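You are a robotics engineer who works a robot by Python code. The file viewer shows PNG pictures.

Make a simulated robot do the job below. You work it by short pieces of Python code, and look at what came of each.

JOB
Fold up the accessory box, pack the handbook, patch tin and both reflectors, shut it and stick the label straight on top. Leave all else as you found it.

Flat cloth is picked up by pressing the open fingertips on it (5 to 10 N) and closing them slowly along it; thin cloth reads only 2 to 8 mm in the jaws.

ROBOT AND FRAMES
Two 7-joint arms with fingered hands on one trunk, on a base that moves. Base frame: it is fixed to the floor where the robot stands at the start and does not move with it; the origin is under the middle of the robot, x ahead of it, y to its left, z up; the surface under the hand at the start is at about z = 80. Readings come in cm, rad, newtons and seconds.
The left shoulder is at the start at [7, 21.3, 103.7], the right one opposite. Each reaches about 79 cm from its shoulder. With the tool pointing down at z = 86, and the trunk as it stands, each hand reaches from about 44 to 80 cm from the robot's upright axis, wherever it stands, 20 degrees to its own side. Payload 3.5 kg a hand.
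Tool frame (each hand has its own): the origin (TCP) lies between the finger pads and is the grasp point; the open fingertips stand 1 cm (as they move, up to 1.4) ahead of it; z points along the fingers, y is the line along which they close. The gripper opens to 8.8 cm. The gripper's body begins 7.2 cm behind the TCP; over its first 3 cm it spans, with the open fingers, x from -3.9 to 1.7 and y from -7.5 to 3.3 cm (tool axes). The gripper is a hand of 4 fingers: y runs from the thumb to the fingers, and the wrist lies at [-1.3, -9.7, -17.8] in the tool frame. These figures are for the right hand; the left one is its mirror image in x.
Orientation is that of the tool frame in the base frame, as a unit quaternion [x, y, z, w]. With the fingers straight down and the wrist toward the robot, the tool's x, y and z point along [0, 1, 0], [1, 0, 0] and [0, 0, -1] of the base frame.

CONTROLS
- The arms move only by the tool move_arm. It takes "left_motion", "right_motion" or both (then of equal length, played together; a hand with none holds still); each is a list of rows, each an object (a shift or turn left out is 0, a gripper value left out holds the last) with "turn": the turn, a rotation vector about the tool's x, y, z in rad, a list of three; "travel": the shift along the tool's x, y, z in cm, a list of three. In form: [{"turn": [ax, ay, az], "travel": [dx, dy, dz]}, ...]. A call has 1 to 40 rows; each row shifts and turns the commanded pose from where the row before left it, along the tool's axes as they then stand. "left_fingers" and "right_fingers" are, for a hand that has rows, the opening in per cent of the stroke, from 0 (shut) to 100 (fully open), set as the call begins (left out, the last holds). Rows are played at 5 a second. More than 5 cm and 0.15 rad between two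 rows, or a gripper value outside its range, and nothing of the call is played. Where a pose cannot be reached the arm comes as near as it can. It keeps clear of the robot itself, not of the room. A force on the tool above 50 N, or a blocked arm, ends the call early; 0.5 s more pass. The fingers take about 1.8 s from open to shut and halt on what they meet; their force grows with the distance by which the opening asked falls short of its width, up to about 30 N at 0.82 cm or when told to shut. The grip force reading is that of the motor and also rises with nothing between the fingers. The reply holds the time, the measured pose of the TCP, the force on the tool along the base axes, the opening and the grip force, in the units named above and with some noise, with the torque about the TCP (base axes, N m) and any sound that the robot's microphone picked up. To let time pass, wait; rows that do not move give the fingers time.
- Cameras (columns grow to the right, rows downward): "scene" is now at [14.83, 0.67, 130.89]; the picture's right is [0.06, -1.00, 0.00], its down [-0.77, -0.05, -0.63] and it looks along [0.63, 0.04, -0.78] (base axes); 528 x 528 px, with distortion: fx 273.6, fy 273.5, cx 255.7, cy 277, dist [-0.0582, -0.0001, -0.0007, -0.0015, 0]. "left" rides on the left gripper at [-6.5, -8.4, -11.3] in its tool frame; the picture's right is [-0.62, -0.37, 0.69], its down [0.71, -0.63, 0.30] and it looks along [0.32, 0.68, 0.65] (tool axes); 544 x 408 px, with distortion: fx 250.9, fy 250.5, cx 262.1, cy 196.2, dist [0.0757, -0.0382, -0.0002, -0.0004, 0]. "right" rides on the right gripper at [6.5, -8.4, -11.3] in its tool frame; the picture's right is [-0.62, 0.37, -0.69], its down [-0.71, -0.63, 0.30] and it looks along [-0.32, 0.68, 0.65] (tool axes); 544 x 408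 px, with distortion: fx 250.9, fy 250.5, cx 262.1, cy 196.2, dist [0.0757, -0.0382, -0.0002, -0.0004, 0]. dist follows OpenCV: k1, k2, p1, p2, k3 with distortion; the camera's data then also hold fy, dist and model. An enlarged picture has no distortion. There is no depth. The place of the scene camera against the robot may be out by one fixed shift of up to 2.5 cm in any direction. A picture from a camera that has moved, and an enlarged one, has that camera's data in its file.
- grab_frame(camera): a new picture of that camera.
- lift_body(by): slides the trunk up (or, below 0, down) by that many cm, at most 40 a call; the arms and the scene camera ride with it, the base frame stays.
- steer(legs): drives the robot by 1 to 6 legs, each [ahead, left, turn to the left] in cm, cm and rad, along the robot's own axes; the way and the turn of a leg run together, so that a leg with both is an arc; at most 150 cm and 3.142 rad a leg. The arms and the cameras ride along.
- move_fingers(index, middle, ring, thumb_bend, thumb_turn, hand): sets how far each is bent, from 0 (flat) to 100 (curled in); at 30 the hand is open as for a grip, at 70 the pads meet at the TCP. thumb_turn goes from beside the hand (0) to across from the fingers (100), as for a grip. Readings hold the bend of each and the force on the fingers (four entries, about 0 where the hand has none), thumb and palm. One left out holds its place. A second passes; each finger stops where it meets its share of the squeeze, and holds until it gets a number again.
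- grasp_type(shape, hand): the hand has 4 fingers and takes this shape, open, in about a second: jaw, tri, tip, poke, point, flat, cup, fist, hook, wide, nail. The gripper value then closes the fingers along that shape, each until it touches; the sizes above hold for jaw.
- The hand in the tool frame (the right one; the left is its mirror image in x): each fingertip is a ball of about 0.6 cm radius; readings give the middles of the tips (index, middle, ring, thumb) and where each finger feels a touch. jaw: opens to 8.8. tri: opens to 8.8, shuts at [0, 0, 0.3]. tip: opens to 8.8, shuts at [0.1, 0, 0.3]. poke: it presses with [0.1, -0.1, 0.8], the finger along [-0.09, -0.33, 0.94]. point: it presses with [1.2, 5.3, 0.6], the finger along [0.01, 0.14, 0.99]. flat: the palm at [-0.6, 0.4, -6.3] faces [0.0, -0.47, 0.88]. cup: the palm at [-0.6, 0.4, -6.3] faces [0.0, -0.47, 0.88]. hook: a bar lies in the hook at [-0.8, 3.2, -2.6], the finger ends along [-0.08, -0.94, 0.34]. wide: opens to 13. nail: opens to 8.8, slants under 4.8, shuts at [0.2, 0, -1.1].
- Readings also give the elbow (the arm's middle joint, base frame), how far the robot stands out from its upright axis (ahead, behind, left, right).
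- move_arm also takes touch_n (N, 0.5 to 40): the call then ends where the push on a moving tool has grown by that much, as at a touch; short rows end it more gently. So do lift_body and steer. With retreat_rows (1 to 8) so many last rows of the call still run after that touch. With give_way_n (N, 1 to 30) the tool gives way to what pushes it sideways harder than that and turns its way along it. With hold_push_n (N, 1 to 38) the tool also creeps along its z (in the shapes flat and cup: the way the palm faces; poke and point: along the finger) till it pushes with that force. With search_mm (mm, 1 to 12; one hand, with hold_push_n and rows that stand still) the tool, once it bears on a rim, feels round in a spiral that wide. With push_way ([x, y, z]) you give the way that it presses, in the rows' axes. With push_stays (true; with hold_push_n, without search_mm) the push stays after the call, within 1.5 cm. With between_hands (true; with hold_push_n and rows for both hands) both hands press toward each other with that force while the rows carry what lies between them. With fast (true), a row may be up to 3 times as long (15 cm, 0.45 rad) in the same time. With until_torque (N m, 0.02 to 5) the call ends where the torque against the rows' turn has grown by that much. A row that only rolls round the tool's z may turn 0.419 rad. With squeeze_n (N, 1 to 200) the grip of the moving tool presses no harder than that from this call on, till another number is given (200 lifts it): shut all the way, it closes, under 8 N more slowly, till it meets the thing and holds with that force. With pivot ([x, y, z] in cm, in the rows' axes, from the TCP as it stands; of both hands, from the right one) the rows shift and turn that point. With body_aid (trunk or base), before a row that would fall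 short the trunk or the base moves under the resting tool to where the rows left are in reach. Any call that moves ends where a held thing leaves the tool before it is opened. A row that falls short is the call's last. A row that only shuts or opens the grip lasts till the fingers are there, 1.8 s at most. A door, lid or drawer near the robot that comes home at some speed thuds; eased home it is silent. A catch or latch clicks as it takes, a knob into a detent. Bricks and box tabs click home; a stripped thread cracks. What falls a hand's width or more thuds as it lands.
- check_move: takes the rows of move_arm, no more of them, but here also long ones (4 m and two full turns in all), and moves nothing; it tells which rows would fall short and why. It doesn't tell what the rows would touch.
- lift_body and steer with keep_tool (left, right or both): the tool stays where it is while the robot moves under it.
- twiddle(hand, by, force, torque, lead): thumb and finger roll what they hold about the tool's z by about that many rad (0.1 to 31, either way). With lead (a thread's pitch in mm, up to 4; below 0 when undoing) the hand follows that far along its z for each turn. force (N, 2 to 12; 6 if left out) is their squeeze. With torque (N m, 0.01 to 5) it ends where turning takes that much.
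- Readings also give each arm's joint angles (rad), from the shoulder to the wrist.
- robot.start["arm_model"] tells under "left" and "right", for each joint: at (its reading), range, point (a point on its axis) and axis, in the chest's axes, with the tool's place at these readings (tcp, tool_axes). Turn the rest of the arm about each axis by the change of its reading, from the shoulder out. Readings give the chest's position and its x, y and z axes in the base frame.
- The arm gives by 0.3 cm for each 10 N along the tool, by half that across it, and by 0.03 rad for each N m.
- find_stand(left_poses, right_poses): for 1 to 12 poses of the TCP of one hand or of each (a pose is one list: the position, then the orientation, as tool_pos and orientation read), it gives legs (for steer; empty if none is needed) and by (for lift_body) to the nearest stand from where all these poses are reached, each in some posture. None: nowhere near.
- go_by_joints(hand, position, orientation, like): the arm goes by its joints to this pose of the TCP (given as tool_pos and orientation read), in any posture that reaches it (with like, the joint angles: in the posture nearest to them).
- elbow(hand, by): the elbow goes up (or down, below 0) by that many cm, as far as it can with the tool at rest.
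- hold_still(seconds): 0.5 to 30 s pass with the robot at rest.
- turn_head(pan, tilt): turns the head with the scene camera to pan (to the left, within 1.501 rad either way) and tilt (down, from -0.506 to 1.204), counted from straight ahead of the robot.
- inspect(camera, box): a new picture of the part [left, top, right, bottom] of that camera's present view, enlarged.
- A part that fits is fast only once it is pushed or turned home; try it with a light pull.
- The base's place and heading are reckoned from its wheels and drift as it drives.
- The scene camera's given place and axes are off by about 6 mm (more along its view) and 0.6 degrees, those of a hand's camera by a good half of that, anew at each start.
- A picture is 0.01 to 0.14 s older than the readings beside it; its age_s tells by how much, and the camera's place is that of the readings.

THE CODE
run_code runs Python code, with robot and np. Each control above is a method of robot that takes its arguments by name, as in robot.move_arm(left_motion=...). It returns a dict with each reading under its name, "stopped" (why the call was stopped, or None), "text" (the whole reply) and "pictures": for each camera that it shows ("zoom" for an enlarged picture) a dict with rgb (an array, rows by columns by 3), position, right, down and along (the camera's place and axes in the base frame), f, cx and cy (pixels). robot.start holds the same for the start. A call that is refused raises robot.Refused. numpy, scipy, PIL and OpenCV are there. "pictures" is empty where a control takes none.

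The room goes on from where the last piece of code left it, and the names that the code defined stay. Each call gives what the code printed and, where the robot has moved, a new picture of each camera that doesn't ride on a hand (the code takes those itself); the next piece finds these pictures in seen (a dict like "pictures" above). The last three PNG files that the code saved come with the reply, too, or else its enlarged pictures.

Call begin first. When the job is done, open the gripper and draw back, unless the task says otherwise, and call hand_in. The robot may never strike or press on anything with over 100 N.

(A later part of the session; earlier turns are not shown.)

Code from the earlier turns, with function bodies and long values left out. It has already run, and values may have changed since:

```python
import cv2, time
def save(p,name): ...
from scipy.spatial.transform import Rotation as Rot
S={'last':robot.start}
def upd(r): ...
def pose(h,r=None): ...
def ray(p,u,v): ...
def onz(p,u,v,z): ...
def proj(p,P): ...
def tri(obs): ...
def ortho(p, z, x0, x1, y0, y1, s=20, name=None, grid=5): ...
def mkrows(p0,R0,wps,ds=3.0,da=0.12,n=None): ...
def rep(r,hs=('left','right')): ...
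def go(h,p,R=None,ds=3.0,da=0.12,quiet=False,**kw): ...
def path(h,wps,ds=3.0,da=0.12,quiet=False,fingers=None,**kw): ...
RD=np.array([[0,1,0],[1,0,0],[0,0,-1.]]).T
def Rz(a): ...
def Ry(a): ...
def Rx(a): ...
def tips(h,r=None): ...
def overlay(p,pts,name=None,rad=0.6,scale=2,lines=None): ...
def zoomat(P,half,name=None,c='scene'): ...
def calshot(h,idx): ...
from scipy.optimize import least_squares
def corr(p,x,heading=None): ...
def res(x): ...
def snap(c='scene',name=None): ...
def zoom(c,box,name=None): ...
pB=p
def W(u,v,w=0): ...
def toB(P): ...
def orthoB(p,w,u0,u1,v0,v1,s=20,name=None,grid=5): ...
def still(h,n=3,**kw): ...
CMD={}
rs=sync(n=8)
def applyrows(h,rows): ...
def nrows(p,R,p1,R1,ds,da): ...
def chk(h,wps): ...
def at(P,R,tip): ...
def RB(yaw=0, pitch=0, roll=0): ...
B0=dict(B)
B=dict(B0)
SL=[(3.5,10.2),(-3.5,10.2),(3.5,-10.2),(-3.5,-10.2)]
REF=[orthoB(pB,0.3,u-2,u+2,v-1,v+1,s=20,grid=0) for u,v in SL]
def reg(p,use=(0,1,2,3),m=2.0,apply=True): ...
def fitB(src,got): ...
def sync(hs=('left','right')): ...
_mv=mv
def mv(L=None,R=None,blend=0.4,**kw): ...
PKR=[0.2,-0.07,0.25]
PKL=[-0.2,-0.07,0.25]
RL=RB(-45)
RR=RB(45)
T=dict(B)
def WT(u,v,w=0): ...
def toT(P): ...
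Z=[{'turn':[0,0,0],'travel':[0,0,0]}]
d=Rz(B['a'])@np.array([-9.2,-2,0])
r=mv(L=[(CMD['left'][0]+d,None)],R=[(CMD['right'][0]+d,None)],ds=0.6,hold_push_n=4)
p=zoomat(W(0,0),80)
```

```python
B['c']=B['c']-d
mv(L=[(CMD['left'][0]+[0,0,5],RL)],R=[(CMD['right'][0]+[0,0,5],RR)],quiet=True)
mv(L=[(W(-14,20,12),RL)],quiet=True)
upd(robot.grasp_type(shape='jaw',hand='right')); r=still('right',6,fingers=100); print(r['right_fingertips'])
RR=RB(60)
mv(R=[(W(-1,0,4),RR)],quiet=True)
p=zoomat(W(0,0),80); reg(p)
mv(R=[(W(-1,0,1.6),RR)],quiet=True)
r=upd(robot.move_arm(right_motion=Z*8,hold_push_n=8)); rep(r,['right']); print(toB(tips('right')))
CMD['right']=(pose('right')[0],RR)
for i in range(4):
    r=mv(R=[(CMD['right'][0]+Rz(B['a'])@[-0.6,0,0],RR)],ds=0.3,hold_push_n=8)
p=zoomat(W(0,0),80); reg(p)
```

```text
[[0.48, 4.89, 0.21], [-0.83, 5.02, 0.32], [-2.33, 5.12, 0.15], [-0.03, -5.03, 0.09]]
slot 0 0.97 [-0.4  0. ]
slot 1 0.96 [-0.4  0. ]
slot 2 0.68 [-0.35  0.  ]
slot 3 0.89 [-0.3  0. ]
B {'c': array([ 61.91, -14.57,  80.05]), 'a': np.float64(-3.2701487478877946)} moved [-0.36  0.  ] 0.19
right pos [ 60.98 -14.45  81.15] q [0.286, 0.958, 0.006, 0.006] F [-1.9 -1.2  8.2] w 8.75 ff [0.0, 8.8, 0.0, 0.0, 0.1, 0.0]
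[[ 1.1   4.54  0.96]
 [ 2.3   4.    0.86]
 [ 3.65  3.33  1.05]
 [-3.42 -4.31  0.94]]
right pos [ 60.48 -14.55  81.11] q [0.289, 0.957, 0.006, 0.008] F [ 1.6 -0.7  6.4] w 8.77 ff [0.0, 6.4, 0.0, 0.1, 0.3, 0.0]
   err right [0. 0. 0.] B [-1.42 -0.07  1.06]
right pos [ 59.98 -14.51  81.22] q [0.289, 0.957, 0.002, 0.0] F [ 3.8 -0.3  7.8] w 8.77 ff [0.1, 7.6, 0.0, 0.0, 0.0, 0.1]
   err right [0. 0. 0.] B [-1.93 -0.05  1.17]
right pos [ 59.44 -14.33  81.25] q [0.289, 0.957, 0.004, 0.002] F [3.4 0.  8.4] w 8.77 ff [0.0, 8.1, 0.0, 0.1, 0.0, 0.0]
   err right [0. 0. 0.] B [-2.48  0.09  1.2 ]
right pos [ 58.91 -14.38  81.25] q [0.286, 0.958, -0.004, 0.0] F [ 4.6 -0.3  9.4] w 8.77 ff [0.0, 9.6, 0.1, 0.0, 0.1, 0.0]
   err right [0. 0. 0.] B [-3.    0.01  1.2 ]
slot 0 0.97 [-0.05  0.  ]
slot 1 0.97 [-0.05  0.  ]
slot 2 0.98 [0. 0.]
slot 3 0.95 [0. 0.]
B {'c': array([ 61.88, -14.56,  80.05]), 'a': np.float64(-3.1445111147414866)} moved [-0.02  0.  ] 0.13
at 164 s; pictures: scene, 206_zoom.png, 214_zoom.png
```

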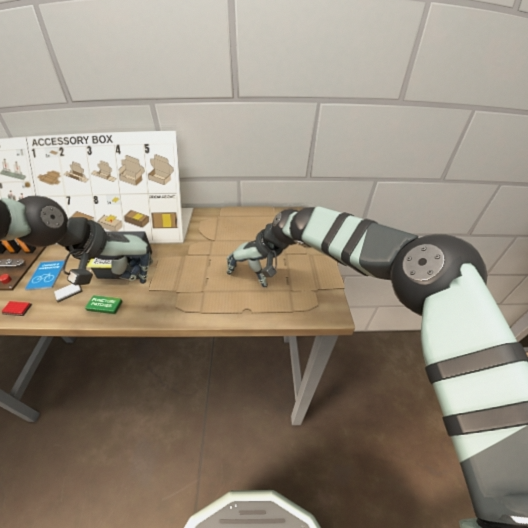

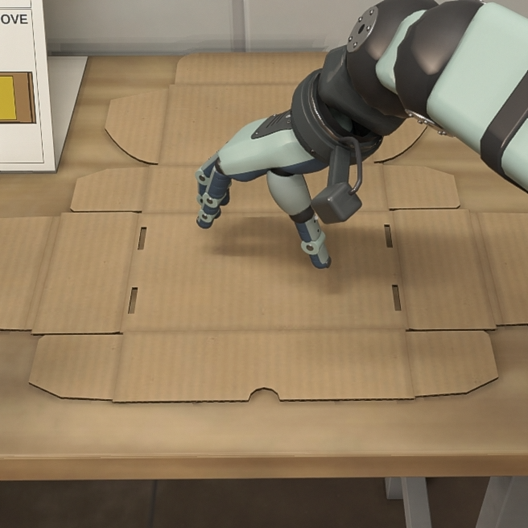

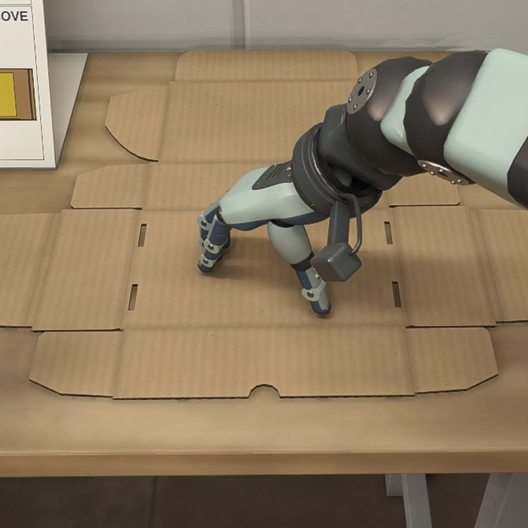

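```python
mv(R=[(CMD['right'][0]+[0,0,6],RR)],quiet=True)
upd(robot.grasp_type(shape='poke',hand='right'))
RL=RB(-20); RR=RB(20)
print(chk('left',[at(W(7.8,19.5,1),RL,PKL)])); print(chk('right',[at(W(7.8,-19.5,1),RR,PKR)]))
mv(L=[at(W(0,19,10),RL,PKL),at(W(7.8,19.3,5),RL,PKL)],R=[at(W(0,-19,10),RR,PKR),at(W(7.8,-19.3,5),RR,PKR)])
snap('left','a.png')
p=zoomat(W(0,0),100,'b.png')
```

```text
every row is in reach
left fingertips at the last pose, as now bent (base frame): [[70.7, 4.6, 81.0], [70.8, 5.5, 85.1], [71.1, 6.9, 85.8], [70.4, 4.4, 84.6]]
right hand would fall short: row 1 (row 1: the arm is stretched; short by 1.3 cm and 0.035 rad; no clear posture reaches the last pose from here; it does with the base 10.0 cm ahead and 0.0 to the left; it does with the tool turned by [0.157, -0.506, 0.0] rad about the base axes; with body_aid the robot looks for a place from which the rows are in reach)
right fingertips at the last pose, as now bent (base frame): [[68.3, -34.4, 80.6], [68.6, -35.4, 84.5], [68.7, -36.8, 84.9], [68.5, -33.4, 83.8]]
left pos [71.07  4.66 85.21] q [0.834, 0.552, -0.002, -0.002] F [-0.6  0.3  0.1] w 0.01 ff [0.0, 0.0, 0.0, 0.0, 0.0, 0.0]
right pos [ 68.57 -34.2   85.11] q [0.594, 0.804, -0.006, -0.006] F [ 0.3 -0.3  0.3] w 0.0 ff [0.1, 0.0, 0.1, 0.1, 0.0, 0.1]
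  > right hand out of reach, approached as far as the arm can: row 11 (row 11: the arm is stretched; short by 0.6 cm and 0.0 rad)
   err left [0. 0. 0.] B [ 8.12 19.7   5.16]
   err right [0. 0. 0.] B [  7.76 -19.24   5.06]
at 170 s; pictures: scene, a.png, b.png
```

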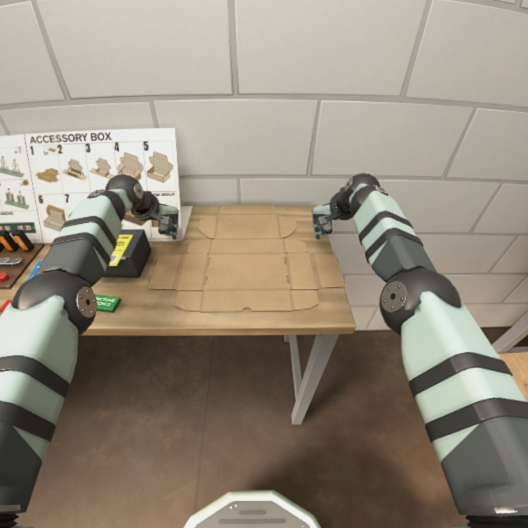

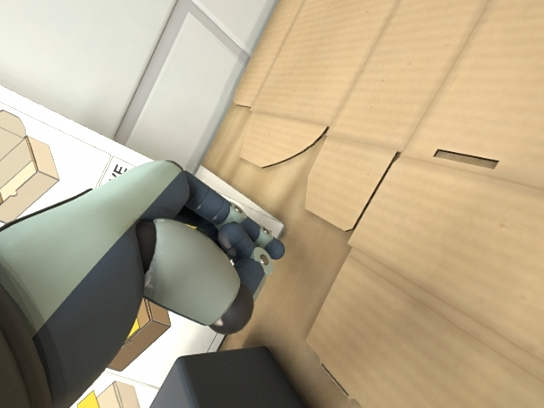

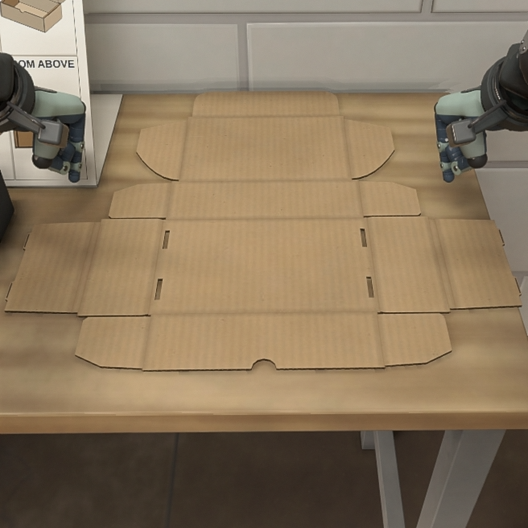

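```python
r=upd(robot.lift_body(by=-7,keep_tool='both')); rep(r); sync()
mv(L=[at(W(7.5,19.3,1.1),RL,PKL)],R=[at(W(7.5,-19.3,1.1),RR,PKR)])
r=upd(robot.move_arm(left_motion=Z*6,right_motion=Z*6,hold_push_n=1.5)); rep(r)
for h in CMD: CMD[h]=(pose(h)[0],CMD[h][1])
print(toB(tips('left')[0]),toB(tips('right')[0]))
d=Rz(B['a'])@np.array([-3,0,0])
r=mv(L=[(CMD['left'][0]+d,RL)],R=[(CMD['right'][0]+d,RR)],ds=0.4,hold_push_n=1.5)
print(toB(tips('left')[0]),toB(tips('right')[0]))
B['c']=W(-2.2,0)
p=zoomat(W(0,0),100); reg(p)
```

```text
left pos [71.12  4.56 85.14] q [0.834, 0.552, -0.002, -0.002] F [-0.3  0.3 -0.1] w 0.01 ff [0.1, 0.0, 0.0, 0.0, 0.0, 0.0]
right pos [ 68.3  -34.22  85.22] q [0.594, 0.804, -0.005, -0.004] F [-0.9  0.6  0. ] w 0.0 ff [0.0, 0.0, 0.0, 0.1, 0.0, 0.1]
left pos [70.17  4.35 81.53] q [0.834, 0.551, 0.001, -0.001] F [ 0.  -0.6  0.1] w 0.01 ff [0.0, 0.1, 0.1, 0.1, 0.1, 0.0]
right pos [ 68.39 -34.32  81.39] q [0.594, 0.804, -0.004, -0.001] F [-0.1  0.3 -0.5] w 0.0 ff [0.0, 0.1, 0.0, 0.0, 0.0, 0.0]
   err left [-0.4  -0.1   0.13] B [ 7.24 19.34  1.48]
   err right [-0.05  0.1  -0.01] B [  7.58 -19.37   1.34]
left pos [70.01  4.45 81.11] q [0.834, 0.551, 0.001, 0.0] F [ 0.3  0.5 -0.1] w 0.01 ff [0.1, 0.0, 0.0, 0.0, 0.1, 0.0]
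right pos [ 68.29 -34.45  81.03] q [0.595, 0.804, -0.004, -0.001] F [-0.8 -0.7  0. ] w 0.0 ff [0.0, 0.0, 0.0, 0.0, 0.1, 0.0]
[ 6.96 19.24  0.8 ] [  7.47 -19.29   0.68]
left pos [66.97  4.61 81.22] q [0.834, 0.551, 0.001, 0.0] F [ 0.  -1.1  0.7] w 0.01 ff [0.9, 0.1, 0.0, 0.0, 0.0, 0.0]
right pos [ 65.02 -34.31  80.94] q [0.595, 0.804, 0.001, -0.004] F [-0.4  0.1  0.3] w 0.0 ff [0.1, 0.0, 0.0, 0.1, 0.0, 0.0]
   err left [0. 0. 0.] B [ 4.03 19.42  1.17]
   err right [0. 0. 0.] B [  4.22 -19.54   0.89]
[ 4.16 19.22  0.89] [  4.22 -19.33   0.54]
slot 0 0.95 [0.1  0.05]
slot 1 0.94 [0.1  0.15]
slot 2 0.98 [-0.1   0.05]
slot 3 0.95 [-0.1  0.1]
B {'c': array([ 59.69, -14.36,  80.05]), 'a': np.float64(-3.7110893020052464)} moved [0.   0.09] -0.57
at 178 s; pictures: scene, 231_zoom.png
```

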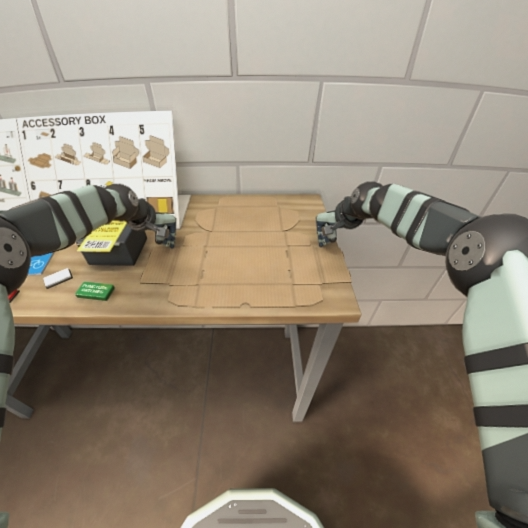

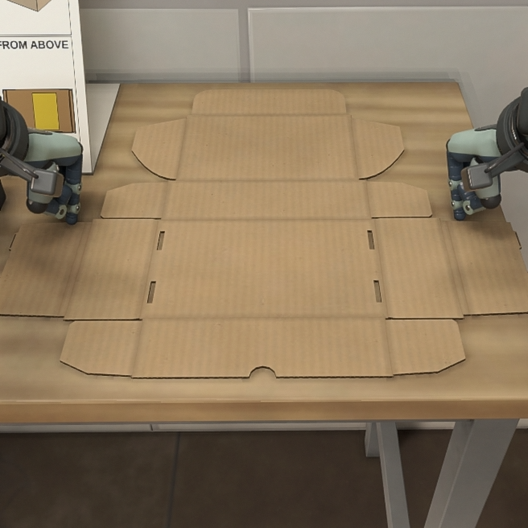

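```python
mv(L=[at(W(7.4,19.3,0.8),RL,PKL)],R=[at(W(7.4,-19.3,0.7),RR,PKR)],quiet=True,blend=0)
def seat(h,f=0.5,step=0.08,nmax=12,idx=None):
    for i in range(nmax):
        ff=S['last'][h+'_finger forces']
        if (max(ff) if idx is None else ff[idx])>f: break
        w=[(CMD[h][0]-[0,0,step],None)]
        mv(**{'L' if h=='left' else 'R':w},quiet=True,blend=0)
    print(h,'seated',i,S['last'][h+'_finger forces'],toB(tips(h)[0]))
seat('left'); seat('right')
d=Rz(T['a'])@np.array([-7.3,0,0])
r=mv(L=[(CMD['left'][0]+d,RL)],R=[(CMD['right'][0]+d,RR)],ds=0.4,blend=0)
print(toB(tips('left')[0]),toB(tips('right')[0]))
B['c']=W(-6.8,0)
mv(L=[(CMD['left'][0]+[1,0,5],RL)],R=[(CMD['right'][0]+[1,0,5],RR)],quiet=True)
p=zoomat(W(0,0),110); reg(p); print(toT(B['c']))
```

```text
left seated 2 [0.7, 0.1, 0.0, 0.0, 0.0, 0.0] [ 7.5  19.34  0.54]
right seated 3 [2.9, 0.1, 0.0, 0.0, 0.0, 0.0] [  7.44 -19.16   0.59]
left pos [61.2   4.95 80.99] q [0.834, 0.552, -0.002, 0.003] F [-0.2 -0.2  3.6] w 0.01 ff [3.1, 0.0, 0.1, 0.0, 0.0, 0.1]
right pos [ 58.57 -33.84  80.96] q [0.598, 0.801, 0.0, 0.002] F [0.1 0.  3.8] w 0.0 ff [3.5, 0.0, 0.0, 0.0, 0.0, 0.1]
   err left [ 0.02 -0.07  0.05] B [ 0.26 19.36  0.94]
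   err right [-0.09 -0.01  0.2 ] B [  0.14 -19.52   0.91]
[ 0.01 19.14  0.85] [  0.19 -19.28   0.58]
slot 0 0.97 [0.4  0.05]
slot 1 0.95 [0.4 0.1]
slot 2 0.95 [0.35 0.05]
slot 3 0.98 [0.35 0.1 ]
B {'c': array([ 53.28, -13.87,  80.05]), 'a': np.float64(-3.8798376702428055)} moved [0.38 0.07] -0.17
[-9.01  0.18  0.  ]
at 187 s; pictures: scene, 242_zoom.png
```

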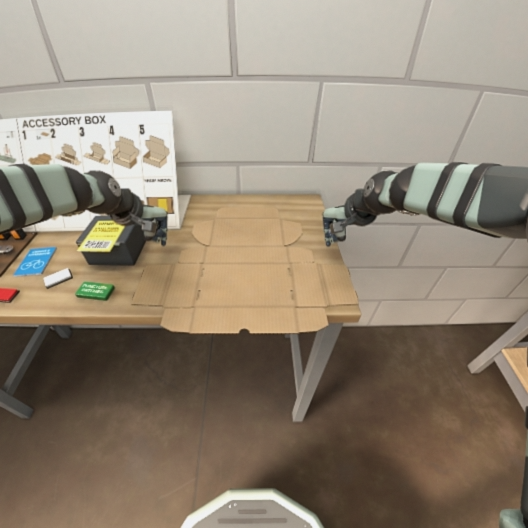

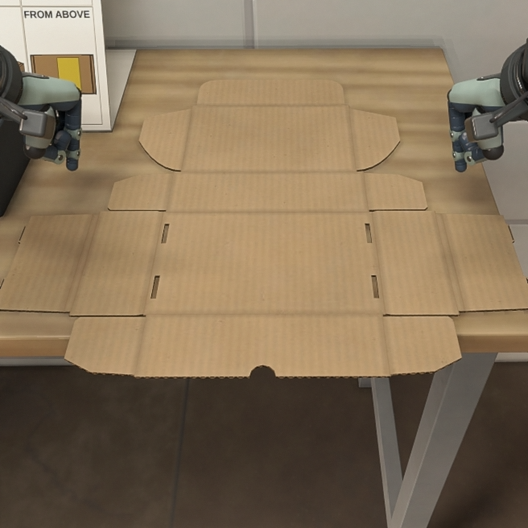

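```python
mv(R=[(W(-8,-22,10),RB(20))],quiet=True)
upd(robot.grasp_type(shape='cup',hand='right')); r=upd(robot.hold_still(seconds=1)); print(r['right_fingertips'],r['right_bend'])
CUP=np.array(r['right_fingertips'])
def fw(th,r=5.0,v=-4,off=0.75):
    t=np.radians(th)
    return W(-6.7-r*np.cos(t)-off*np.sin(t),v,0.15+r*np.sin(t)-off*np.cos(t))
for yaw in (10,30,45):
  for pitch in (10,20):
    Rp=RB(yaw,pitch)
    print(yaw,pitch,chk('right',[at(W(-17,-8,6),Rp,CUP[1]),at(W(-16,-4,-1.5),Rp,CUP[1]),at(fw(0),Rp,CUP[1]),at(fw(60),Rp,CUP[1]),at(fw(130),Rp,CUP[1])]).split('\n')[0])
print(chk('left',[at(W(1.5,3,1),RB(-70),PKL)]))
```

```text
[[1.54, 8.29, -2.37], [-0.79, 9.14, -1.99], [-3.17, 8.51, -2.36], [4.54, 3.42, -2.85]] [0.0, 0.0, 0.0, 34.0, 24.0]
10 10 right hand would fall short: row 1, 2, 3, 4 (row 1: joint 1, 4 at its end (1 is at the shoulder); short by 10.9 cm and 0.122 rad; another posture of the arm reaches the last pose; with body_aid the robot looks for a place from which the rows are in reach)
10 20 right hand would fall short: row 1, 2, 3, 4 (row 1: joint 4 at its end (1 is at the shoulder); short by 12.4 cm and 0.209 rad; another posture of the arm reaches the last pose; with body_aid the robot looks for a place from which the rows are in reach)
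30 10 right hand would fall short: row 1, 2, 3, 4 (row 1: joint 1, 4 at its end (1 is at the shoulder); short by 8.6 cm and 0.105 rad; another posture of the arm reaches the last pose; with body_aid the robot looks for a place from which the rows are in reach)
30 20 right hand would fall short: row 1, 2, 3, 4 (row 1: joint 4 at its end (1 is at the shoulder); short by 10.2 cm and 0.192 rad; another posture of the arm reaches the last pose; with body_aid the robot looks for a place from which the rows are in reach)
45 10 right hand would fall short: row 1, 2 (row 1: joint 1, 4 at its end (1 is at the shoulder); short by 5.7 cm and 0.14 rad; another posture of the arm reaches the last pose; with body_aid the robot looks for a place from which the rows are in reach)
45 20 right hand would fall short: row 1, 2 (row 1: joint 4 at its end (1 is at the shoulder); short by 7.3 cm and 0.192 rad; another posture of the arm reaches the last pose; with body_aid the robot looks for a place from which the rows are in reach)
every row is in reach
left fingertips at the last pose, as now bent (base frame): [[55.1, -11.1, 81.0], [55.9, -10.5, 85.2], [57.1, -9.8, 85.9], [54.7, -10.8, 84.7]]
at 190 s; pictures: scene
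```

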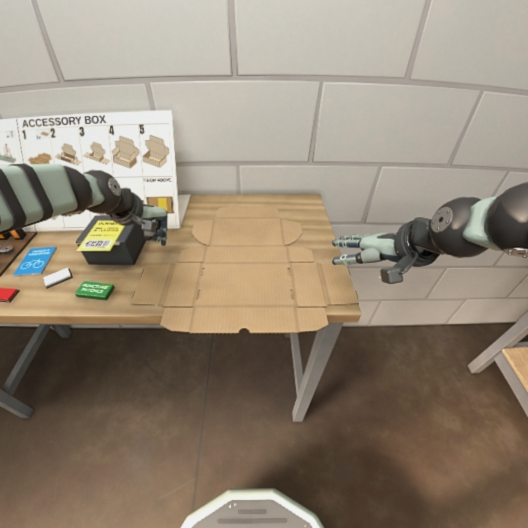

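```python
AM=robot.start['arm_model']
def fk(h,q):
    m=AM[h]; R=np.eye(3); t=np.zeros(3); pts=[]; axs=[]
    for i in range(7):
        p=np.array(m['point'][i]); a=np.array(m['axis'][i]); a=a/np.linalg.norm(a)
        pts.append(R@p+t); axs.append(R@a)
        Ri=Rot.from_rotvec(a*(q[i]-m['at'][i])).as_matrix()
        t=t+R@(p-Ri@p); R=R@Ri
    return R@np.array(m['tcp'])+t,R@np.array(m['tool_axes']).T,np.array(pts),np.array(axs)
def chest(d=(0,0,0,0)):
    r=S['last']; C=np.array(r['chest axes']).T; c=np.array(r['chest position'])
    return c+Rz(np.degrees(r['robot x, y, heading'][2]))@np.array([d[0],d[1],0])+[0,0,d[2]], Rz(d[3])@C
def ik(h,p,R,q0=None,d=(0,0,0,0),it=60):
    c,C=chest(d); p=C.T@(np.array(p)-c); R=C.T@R
    q=np.array(S['last'][h+'_joint angles'] if q0 is None else q0,float); lim=np.array(AM[h]['range']); lo=lim[:,0]+0.03; hi=lim[:,1]-0.01
    for k in range(it):
        pp,RR_,pts,axs=fk(h,q)
        e=np.r_[(p-pp),30*Rot.from_matrix(R@RR_.T).as_rotvec()]
        if np.linalg.norm(e)<0.05: break
        J=np.vstack([np.cross(axs,pp-pts).T,30*axs.T])
        n=np.linalg.norm(e); es=e*min(1,8/n)
        act=np.ones(7,bool)
        for _ in range(3):
            Ja=J*act; dq=Ja.T@np.linalg.solve(Ja@Ja.T+4*np.eye(6),es)
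            b=((q+dq>hi)&(dq>0))|((q+dq<lo)&(dq<0))
            if not (b&act).any(): break
            act&=~b
        q=np.clip(q+dq,lo,hi)
    return q,np.linalg.norm(e)
def reach(h,wps,d=(0,0,0,0),q0=None):
    out=[];q=q0
    for p,R in wps:
        q,e=ik(h,p,R,q,d); out.append(round(float(e),1))
    return out,q
for h in ('left','right'):
    p,R,_,_=fk(h,S['last'][h+'_joint angles']); c,C=chest(); print(C@p+c,pose(h)[0],S['last'][h+'_joint angles'])
for dx in (0,-8,-14):
  for yaw,pitch in ((30,10),(45,10),(45,20),(60,15)):
    Rp=RB(yaw,pitch)
    print(dx,yaw,pitch,reach('right',[at(W(-17,-8,6),Rp,CUP[1]),at(W(-16,-4,-1.5),Rp,CUP[1]),at(fw(0),Rp,CUP[1]),at(fw(60),Rp,CUP[1]),at(fw(130),Rp,CUP[1])],(dx,0,0,0)))
  print('L',reach('left',[at(W(1.5,3,1),RB(-70),PKL)],(dx,0,0,0)))
```

```text
[62.06  4.9  85.9 ] [62.32  4.92 85.8 ] [2.311, 0.208, 0.145, 1.292, -0.037, -0.436, -0.44]
[ 43.61 -35.5   90.05] [ 43.84 -35.25  89.93] [2.861, 0.332, 0.089, 2.044, 0.077, -0.218, -0.501]
0 30 10 ([10.4, 7.8, 4.5, 0.0, 0.0], array([ 1.53,  0.72,  1.83,  2.23,  1.27,  0.55, -0.71]))
0 45 10 ([7.7, 5.9, 0.0, 0.0, 0.0], array([ 2.5 , -0.35, -0.34,  2.13, -1.  ,  0.28, -0.62]))
0 45 20 ([8.3, 5.4, 0.0, 0.0, 0.0], array([ 2.41, -0.05, -0.17,  2.18, -0.91,  0.43, -0.92]))
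0 60 15 ([0.0, 0.0, 0.0, 0.0, 0.0], array([ 2.37,  0.54,  0.3 ,  2.  , -0.27, -0.1 , -1.22]))
L ([0.0], array([ 2.14,  0.07,  0.27,  1.2 , -0.41, -0.64, -0.87]))
-8 30 10 ([0.0, 0.0, 0.0, 0.0, 0.0], array([ 2.44,  0.14,  0.34,  1.95, -0.02,  0.22, -0.46]))
-8 45 10 ([0.0, 0.0, 0.0, 0.0, 0.0], array([ 2.36,  0.3 ,  0.32,  1.82, -0.17, -0.02, -0.83]))
-8 45 20 ([0.0, 0.0, 0.0, 0.0, 0.0], array([ 2.25,  0.43,  0.36,  1.87, -0.28,  0.15, -1.01]))
-8 60 15 ([0.0, 0.0, 0.0, 0.0, 0.0], array([ 2.21,  0.42,  0.33,  1.62, -0.35, -0.28, -1.1 ]))
L ([0.2], array([ 1.66, -0.07,  0.6 ,  0.2 , -0.  , -1.2 , -1.18]))
-14 30 10 ([0.0, 0.0, 0.0, 0.0, 0.0], array([ 2.32,  0.12,  0.34,  1.68, -0.03,  0.07, -0.49]))
-14 45 10 ([0.0, 0.0, 0.0, 0.0, 0.0], array([ 2.23,  0.24,  0.33,  1.52, -0.2 , -0.18, -0.79]))
-14 45 20 ([0.0, 0.0, 0.0, 0.0, 0.0], array([ 2.14,  0.34,  0.37,  1.57, -0.31,  0.  , -0.92]))
-14 60 15 ([0.0, 0.0, 0.0, 0.0, 0.0], array([ 2.05,  0.34,  0.38,  1.27, -0.39, -0.45, -1.01]))
L ([9.8], array([ 1.78,  0.01,  0.77,  0.48,  0.43, -1.12, -1.56]))
at 190 s; pictures: none, as the robot has not moved
```

```python
def drive(a,l,t=0,**kw):
    r=upd(robot.steer(legs=[[a,l,t]],**kw)); print('base',r['robot x, y, heading'],r['stopped']); sync()
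mv(L=[(W(2,17,8),RB(-35))],quiet=True)
drive(-5,-1.5)
p=zoomat(W(0,0),110); reg(p)
RL=RB(-55)
mv(L=[at(W(1.5,3,7),RL,PKL),at(W(1.5,3,1.2),RL,PKL)],quiet=True)
def press(h,f=8,n=8):
    r=upd(robot.move_arm(**{h+'_motion':Z*n},hold_push_n=f,push_stays=True)); CMD[h]=(pose(h)[0],CMD[h][1]); rep(r,[h]); return r
press('left',8)
Rp=RB(45,15)
print((CUP@Rp.T)@Rz(B['a']))
mv(R=[at(W(-17,-8,8),Rp,CUP[2]),at(W(-16,-4,-1.8),Rp,CUP[2]),at(W(-11.3,-4,-1.8),Rp,CUP[2])])
print(toB(tips('right')))
p=zoomat(W(-5,0),90,'a.png')
```

```text
base [-9.97, -12.32, -0.063] None
slot 0 0.95 [0.   0.05]
slot 1 0.97 [0.05 0.05]
slot 2 0.97 [0.05 0.05]
slot 3 0.99 [0.05 0.05]
B {'c': array([ 53.32, -13.82,  80.05]), 'a': np.float64(-3.816995135893943)} moved [0.04 0.05] 0.06
left pos [ 55.43 -10.9   81.19] q [0.962, 0.272, 0.001, 0.002] F [ 1.  -1.7  7.3] w 0.01 ff [7.3, 0.0, 0.0, 0.0, 0.0, 0.1]
[[ 4.14  6.32  4.43]
 [ 6.44  5.32  4.29]
 [ 7.62  3.14  4.48]
 [-1.4   5.02  3.64]]
right pos [ 29.19 -24.24  83.82] q [0.425, 0.897, 0.11, 0.051] F [ 1.1 -0.3 -0.5] w 5.91 ff [0.0, 0.0, 0.1, 0.0, 0.0, 0.1]
  > right hand out of reach, approached as far as the arm can: row 7 (row 7: joint 4 at its end (1 is at the shoulder); short by 1.6 cm and 0.035 rad)
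   err right [0. 0. 0.] B [-23.39 -12.01   3.77]
[[-18.98  -5.78   8.07]
 [-16.71  -6.85   7.9 ]
 [-15.6   -9.07   8.1 ]
 [-24.56  -6.9    7.37]]
at 200 s; pictures: scene, a.png
```

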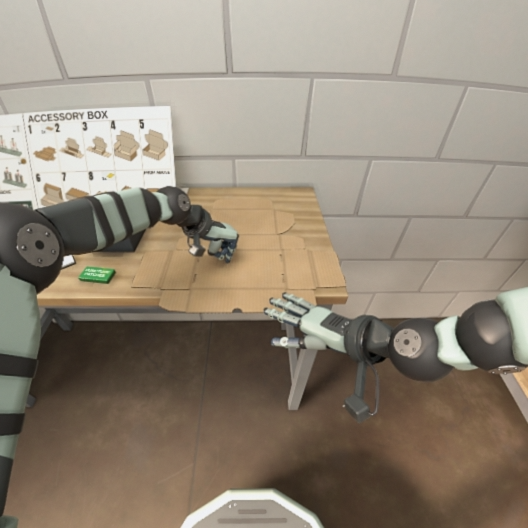

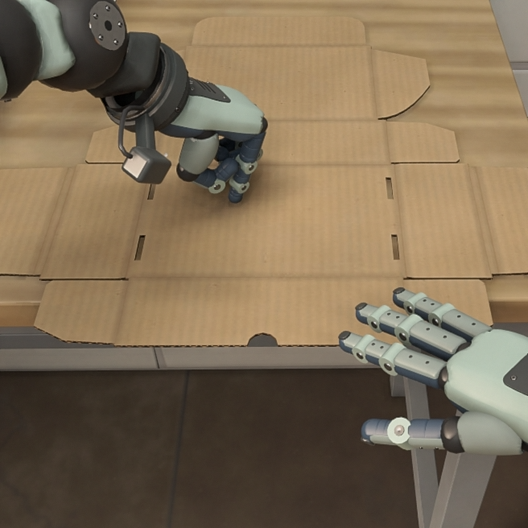

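```python
Rp=RB(50,12)
wp=[at(W(-15,-5,3),Rp,CUP[2]),at(W(-15,-4,-2),Rp,CUP[2]),at(W(-10.8,-4,-2),Rp,CUP[2])]
print(chk('right',wp).split('\n')[0])
mv(R=wp)
print(toB(tips('right')))
p=zoomat(W(-5,0),90,'a.png')
```

```text
every row is in reach
right pos [ 34.71 -20.6   73.99] q [0.374, 0.922, 0.097, 0.037] F [ 0.5  0.2 -0.9] w 5.91 ff [0.0, 0.0, 1.4, 0.0, 0.0, 0.0]
   err right [ 0.14 -0.05  0.02] B [-18.12  -8.01  -6.06]
[[-14.35  -1.21  -2.02]
 [-11.98  -2.02  -2.23]
 [-10.7   -4.11  -2.11]
 [-19.79  -2.98  -2.55]]
at 202 s; pictures: scene, a.png
```

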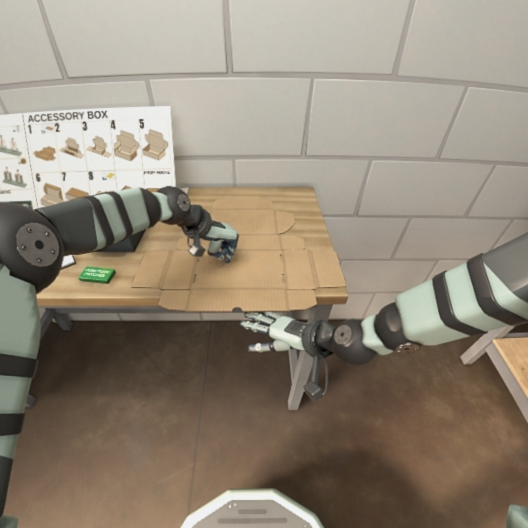

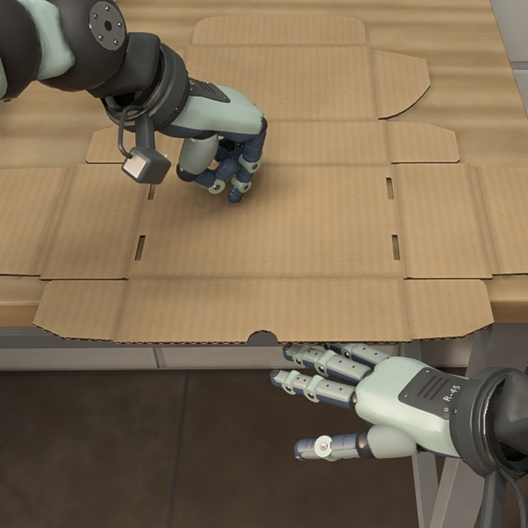

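```python
mv(R=[at(W(-11.5,-4,-1.2),Rp,CUP[2])],ds=0.5,quiet=True)
for a,b in ((0,20),(20,45),(45,70),(70,90)):
    r=mv(R=[at(fw(t),Rp,CUP[2]) for t in np.linspace(a,b,4)[1:]],ds=0.8,quiet=True,blend=0)
    print(b,r['right_finger forces'],r['right_contact_force'],r['left_finger forces'][0],toB(tips('right')[2]))
p=zoomat(W(-5,0),90,'a.png')
mv(R=[at(W(-14,-4,7),Rp,CUP[2])],ds=1,quiet=True)
upd(robot.hold_still(seconds=1))
p=zoomat(W(-5,0),90,'b.png')
```

```text
20 [0.1, 0.0, 3.2, 0.0, 0.1, 0.0] [-2.2, -0.7, -3.0] 8.6 [-11.82  -4.25   0.74]
45 [0.0, 0.0, 3.9, 0.1, 0.0, 0.0] [-1.5, -1.7, -3.2] 11.6 [-10.78  -4.19   3.46]
70 [0.1, 0.0, 4.8, 0.0, 0.0, 0.1] [-2.7, -1.8, -3.1] 11.4 [-9.44 -4.24  4.36]
90 [0.1, 0.0, 4.1, 0.0, 0.1, 0.1] [-2.7, -1.0, -2.5] 10.0 [-7.73 -4.05  4.92]
at 210 s; pictures: scene, a.png, b.png
```

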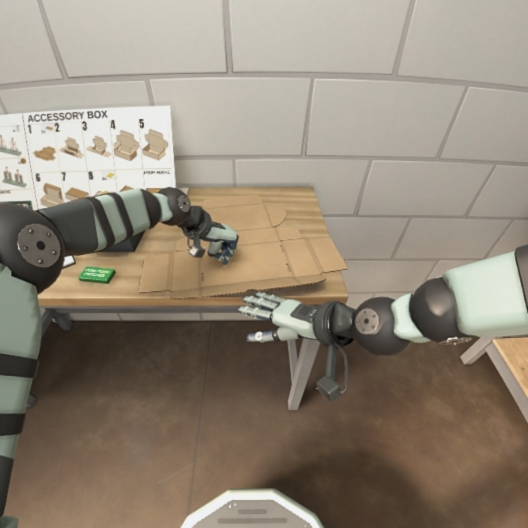

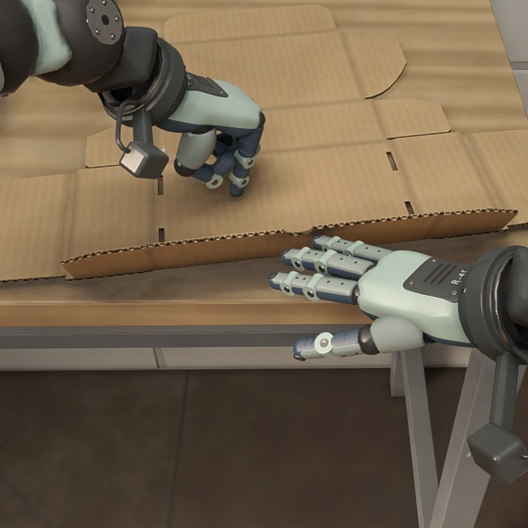

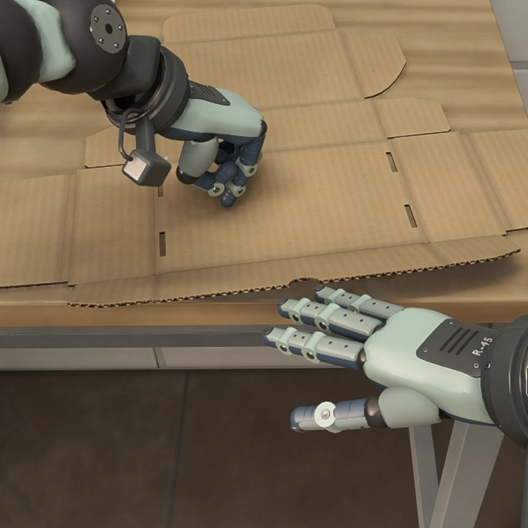

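```python
A=dict(F=0,K=0,eFL=0,eFR=0,eBL=0,eBR=0,SL=0,SR=0,bL=0,bR=0,iL=0,iR=0,lid=0,fL=0,fR=0,tuck=0)
# each panel frame: origin on its hinge, x = outward along panel, z = inner face normal
def child(par,o,yaw,ang):
    R,t=par; return (R@Rz(yaw)@Ry(-ang), t+R@np.array([o[0],o[1],0.]))
def frames(A):
    fl=(Rz(B['a']),W(0,0,0.15)); f={'floor':fl}
    f['F']=child(fl,(-6.7,0),180,A['F']); f['K']=child(fl,(6.68,0),0,A['K'])
    f['eFL']=child(f['F'],(0,-10.55),-90,A['eFL']); f['eFR']=child(f['F'],(0,10.55),90,A['eFR'])
    f['eBL']=child(f['K'],(0,10.55),90,A['eBL']); f['eBR']=child(f['K'],(0,-10.55),-90,A['eBR'])
    for s,sg in (('L',1),('R',-1)):
        f['S'+s]=child(fl,(0,sg*10.88),90*sg,A['S'+s]); f['b'+s]=child(f['S'+s],(6.5,0),0,A['b'+s]); f['i'+s]=child(f['b'+s],(0.7,0),0,A['i'+s])
    f['lid']=child(f['K'],(6.45,0),0,A['lid']); f['tuck']=child(f['lid'],(13.03,0),0,A['tuck'])
    f['fL']=child(f['lid'],(0,9.75),90,A['fL']); f['fR']=child(f['lid'],(0,-9.75),-90,A['fR'])
    return f
ear=np.array([(0,.33),(5.8,.33),(6.15,.7),(6.15,4.75),(3.6,6.05),(0,6.3)]); flp=np.array([(0,.2),(1.6,.8),(3.4,2.4),(5.6,5.8),(5.6,10.4),(0,12.4)])
rect=lambda l,a,b=None:np.array([(0,-a),(l,-(b or a)),(l,(b or a)),(0,a)])
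POLY={'floor':np.array([(-6.7,-10.88),(6.68,-10.88),(6.68,10.88),(-6.7,10.88)]),'F':rect(6.55,10.55),'K':rect(6.45,10.55),
 'eFL':ear,'eFR':ear*[1,-1],'eBL':ear*[1,-1],'eBR':ear,'lid':rect(13.03,9.75),'tuck':np.array([(0,-9.27),(4,-9.27),(5.4,-8.7),(5.95,-7.4),(5.95,7.4),(5.4,8.7),(4,9.27),(0,9.27)]),'fL':flp*[1,-1],'fR':flp}
for s in 'LR': POLY['S'+s]=rect(6.5,6.8); POLY['b'+s]=rect(.7,6.42); POLY['i'+s]=rect(6.25,6.42,6.1)
def PP(k,x,y,z=0,A_=None):
    R,t=frames(A_ or A)[k]; return t+R@np.array([x,y,z],float)
def wires(A):
    f=frames(A); L=[]
    for k,P in POLY.items():
        R,t=f[k]; P=np.vstack([P,P[:1]]); L.append(t+np.c_[P,np.zeros(len(P))]@R.T)
    for u,v in SL: L.append(np.array([W(u+a,v+b,0.3) for a,b in ((-1.4,-.23),(1.4,-.23),(1.4,.23),(-1.4,.23),(-1.4,-.23))]))
    return L
def show(p,name,scale=2): overlay(p,None,name,scale=scale,lines=wires(A))
def fitA(p,items,keys,pose_=False,scale=2):
    # items: (panel,x,y,u,v) with pixel coords in the scaled picture; p may be a list matching items
    c0=B['c'].copy(); a0=B['a']
    def setx(x):
        for k,val in zip(keys,x): A[k]=float(val)
        if pose_: B['c']=c0+[x[-3],x[-2],0]; B['a']=a0+x[-1]
    def res(x):
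        setx(x); o=[]
        for it in items:
            k,a,b,u,v=it[:5]; q=it[5] if len(it)>5 else p
            P=PP(k,a,b); d=np.linalg.norm(P-q['position'])
            o+=list((proj(q,[P])[0]-[u/scale-.5,v/scale-.5])*d/q['f'])
        return np.array(o)
    s=least_squares(res,[A[k] for k in keys]+([0,0,0] if pose_ else [])); setx(s.x)
    print({k:round(A[k],1) for k in keys},B,'res',np.abs(s.fun).max().round(2))
mv(L=[(CMD['left'][0]+[0,0,8],None)],quiet=True)
B['a']+=6; B['c']=W(0.3,0)
p=zoomat(W(0,0),95); reg(p); reg(p); A['F']=45; show(p,'a.png')
```

```text
slot 0 0.91 [ 1.  -1.1]
slot 1 0.91 [ 1.05 -1.45]
slot 2 0.89 [ 2.  -1.1]
slot 3 0.89 [ 2.   -1.45]
B {'c': array([ 55.18, -15.02,  80.05]), 'a': np.float64(4.93364030283333)} moved [ 1.51 -1.27] 2.75
slot 0 0.95 [0. 0.]
slot 1 0.95 [0. 0.]
slot 2 0.96 [0.1 0. ]
slot 3 0.96 [0.1 0. ]
B {'c': array([ 55.23, -15.02,  80.05]), 'a': np.float64(5.184914360923271)} moved [0.05 0.  ] 0.25
at 211 s; pictures: scene, a.png
```

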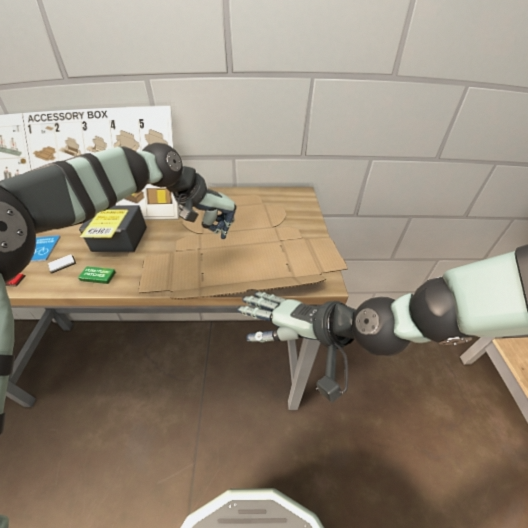

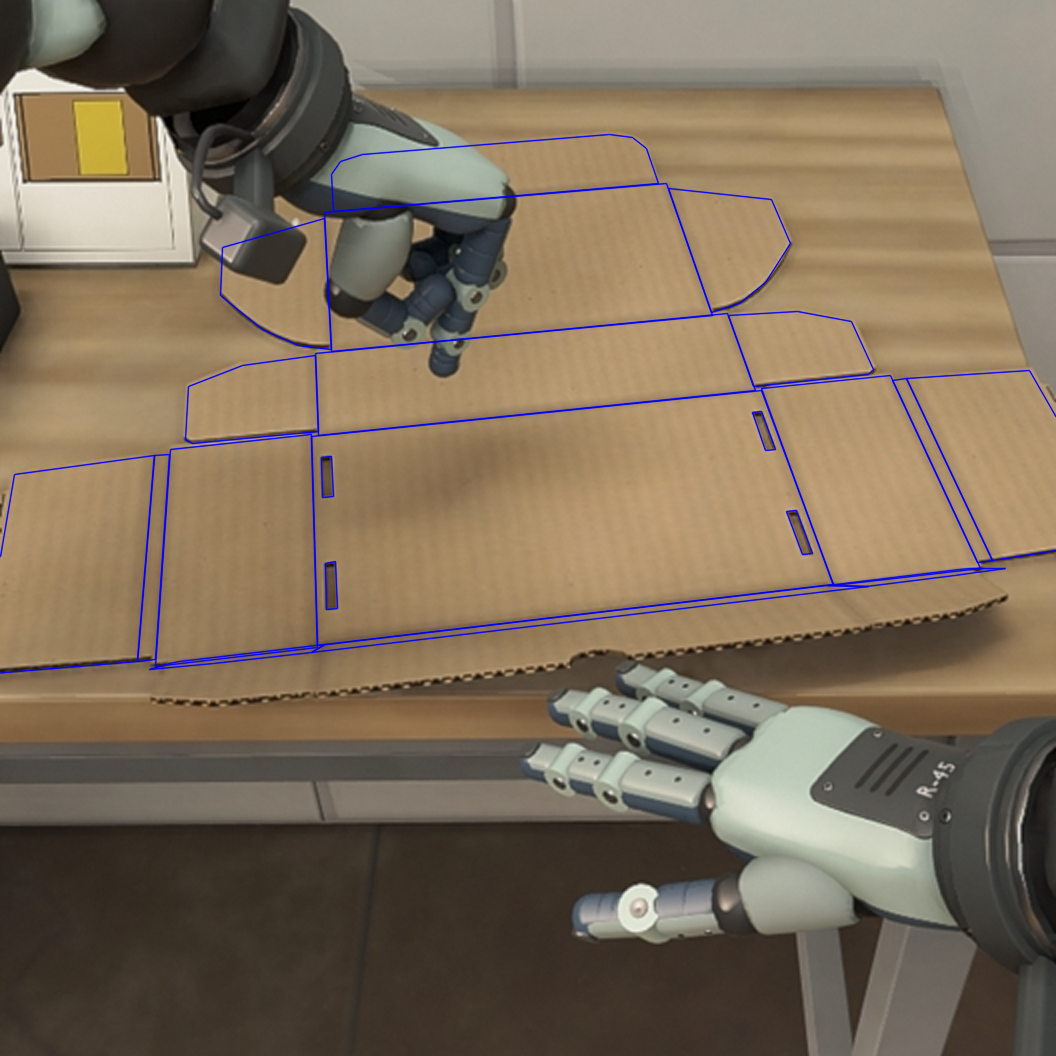

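```python
fitA(p,[('F',6.55,0,598,661),('eFL',6.15,4.75,152,701),('eFR',6.15,-4.75,1005,597)],['F'])
upd(robot.grasp_type(shape='jaw',hand='left')); r=still('left',6,fingers=100); print(r['left_fingertips'])
def RH(h,yaw,tilt=1.2):  # jaw open with the tips level
    return RB(yaw)@Rx(-tilt)
RL=RH('left',-75)
print(np.array(r['left_fingertips'])@RL.T)
print(chk('left',[(W(0.3,2,1.2),RL)]).split('\n')[0])
mv(L=[(W(0.3,2,7),RL),(W(0.3,2,1.6),RL)])
print(toB(tips('left')))
press('left',18,10)
```

```text
{'F': 30.9} {'c': array([ 55.23, -15.02,  80.05]), 'a': np.float64(5.184914360923271)} res 0.09
[[-0.53, 4.91, 0.18], [0.92, 4.89, 0.45], [2.27, 4.98, -0.03], [0.03, -5.07, 0.17]]
[[ 1.2  -4.79 -0.08]
 [ 2.55 -4.28 -0.35]
 [ 3.85 -3.89  0.13]
 [-1.72  4.76 -0.28]]
every row is in reach
left pos [ 55.37 -12.87  81.24] q [0.985, 0.174, 0.003, 0.011] F [ 0.7  0.1 -0.2] w 8.6 ff [0.0, 0.1, 0.0, 0.0, 0.0, 0.1]
   err left [ 0.02  0.13 -0.41] B [0.33 2.13 1.19]
[[ 1.08 -2.76  1.12]
 [ 2.48 -2.37  0.85]
 [ 3.8  -2.1   1.34]
 [-0.94  7.03  0.91]]
left pos [ 55.44 -12.86  80.99] q [0.985, 0.172, 0.01, 0.018] F [-3.9  3.5 17.8] w 8.78 ff [0.0, 11.6, 0.0, 0.0, 6.9, 0.0]
at 217 s; pictures: scene
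```

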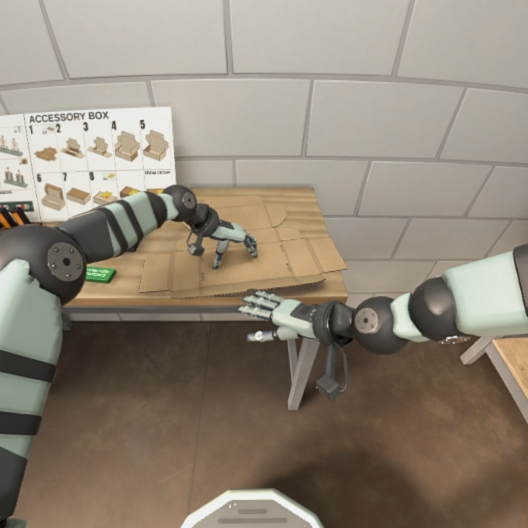

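```python
Rp=RB(42,8)
print((CUP@Rp.T)@Rz(B['a']))
wp=[at(W(-15.5,-1,6),Rp,CUP[2]),at(W(-14.5,0,1.3),Rp,CUP[2]),at(fw(22,v=0),Rp,CUP[2])]
print(chk('right',wp).split('\n')[0])
mv(R=wp,ds=1.5)
for a,b in ((22,45),(45,70),(70,90),(90,105),(105,120)):
    r=mv(R=[at(fw(t,r=4.8,v=0),Rp,CUP[2]) for t in np.linspace(a,b,4)[1:]],ds=0.8,quiet=True,blend=0)
    print(b,r['right_finger forces'],r['right_contact_force'],r['left_finger forces'],toB(tips('right')[2]),r['stopped'])
    if r['stopped'] or max(r['right_finger forces'])>10: break
p=zoomat(W(-3,0),90); A['F']=120; show(p,'a.png')
mv(R=[at(W(-12,0,6),Rp,CUP[2])],ds=1,quiet=True)
upd(robot.hold_still(seconds=1))
p=zoomat(W(-3,0),90); A['F']=85; show(p,'b.png')
```

```text
[[ 4.83  6.42  3.5 ]
 [ 7.05  5.28  3.24]
 [ 8.14  3.06  3.52]
 [-0.82  5.37  3.3 ]]
every row is in reach
right pos [ 35.72 -19.74  77.86] q [0.364, 0.929, 0.065, 0.025] F [ 0.4 -0.2 -0.3] w 5.92 ff [0.0, 0.0, 0.1, 0.1, 0.0, 0.0]
   err right [-0.11  0.12  0.  ] B [-19.86  -2.94  -2.19]
45 [0.1, 0.0, 2.2, 0.0, 0.1, 0.0] [-0.7, -0.1, -3.2] [0.0, 11.1, 0.0, 0.1, 6.3, 0.1] [-10.78  -0.13   2.6 ] None
70 [0.1, 0.0, 4.7, 0.0, 0.0, 0.1] [-3.5, -0.6, -3.9] [0.0, 8.2, 0.1, 0.1, 9.4, 0.1] [-9.36 -0.25  4.24] None
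90 [0.1, 0.0, 3.1, 0.0, 0.0, 0.0] [-3.0, -1.2, -0.4] [0.0, 8.5, 0.1, 0.0, 8.5, 0.0] [-7.45 -0.15  5.25] None
105 [0.0, 0.0, 3.5, 0.1, 0.0, 0.0] [-4.0, -0.1, -1.3] [0.0, 8.8, 0.0, 0.0, 8.9, 0.0] [-6.29 -0.04  5.18] None
120 [0.1, 0.0, 5.0, 0.0, 0.0, 0.0] [-5.1, -0.6, -0.6] [0.0, 9.5, 0.1, 0.1, 8.1, 0.0] [-5.12 -0.15  4.95] None
at 230 s; pictures: scene, a.png, b.png
```

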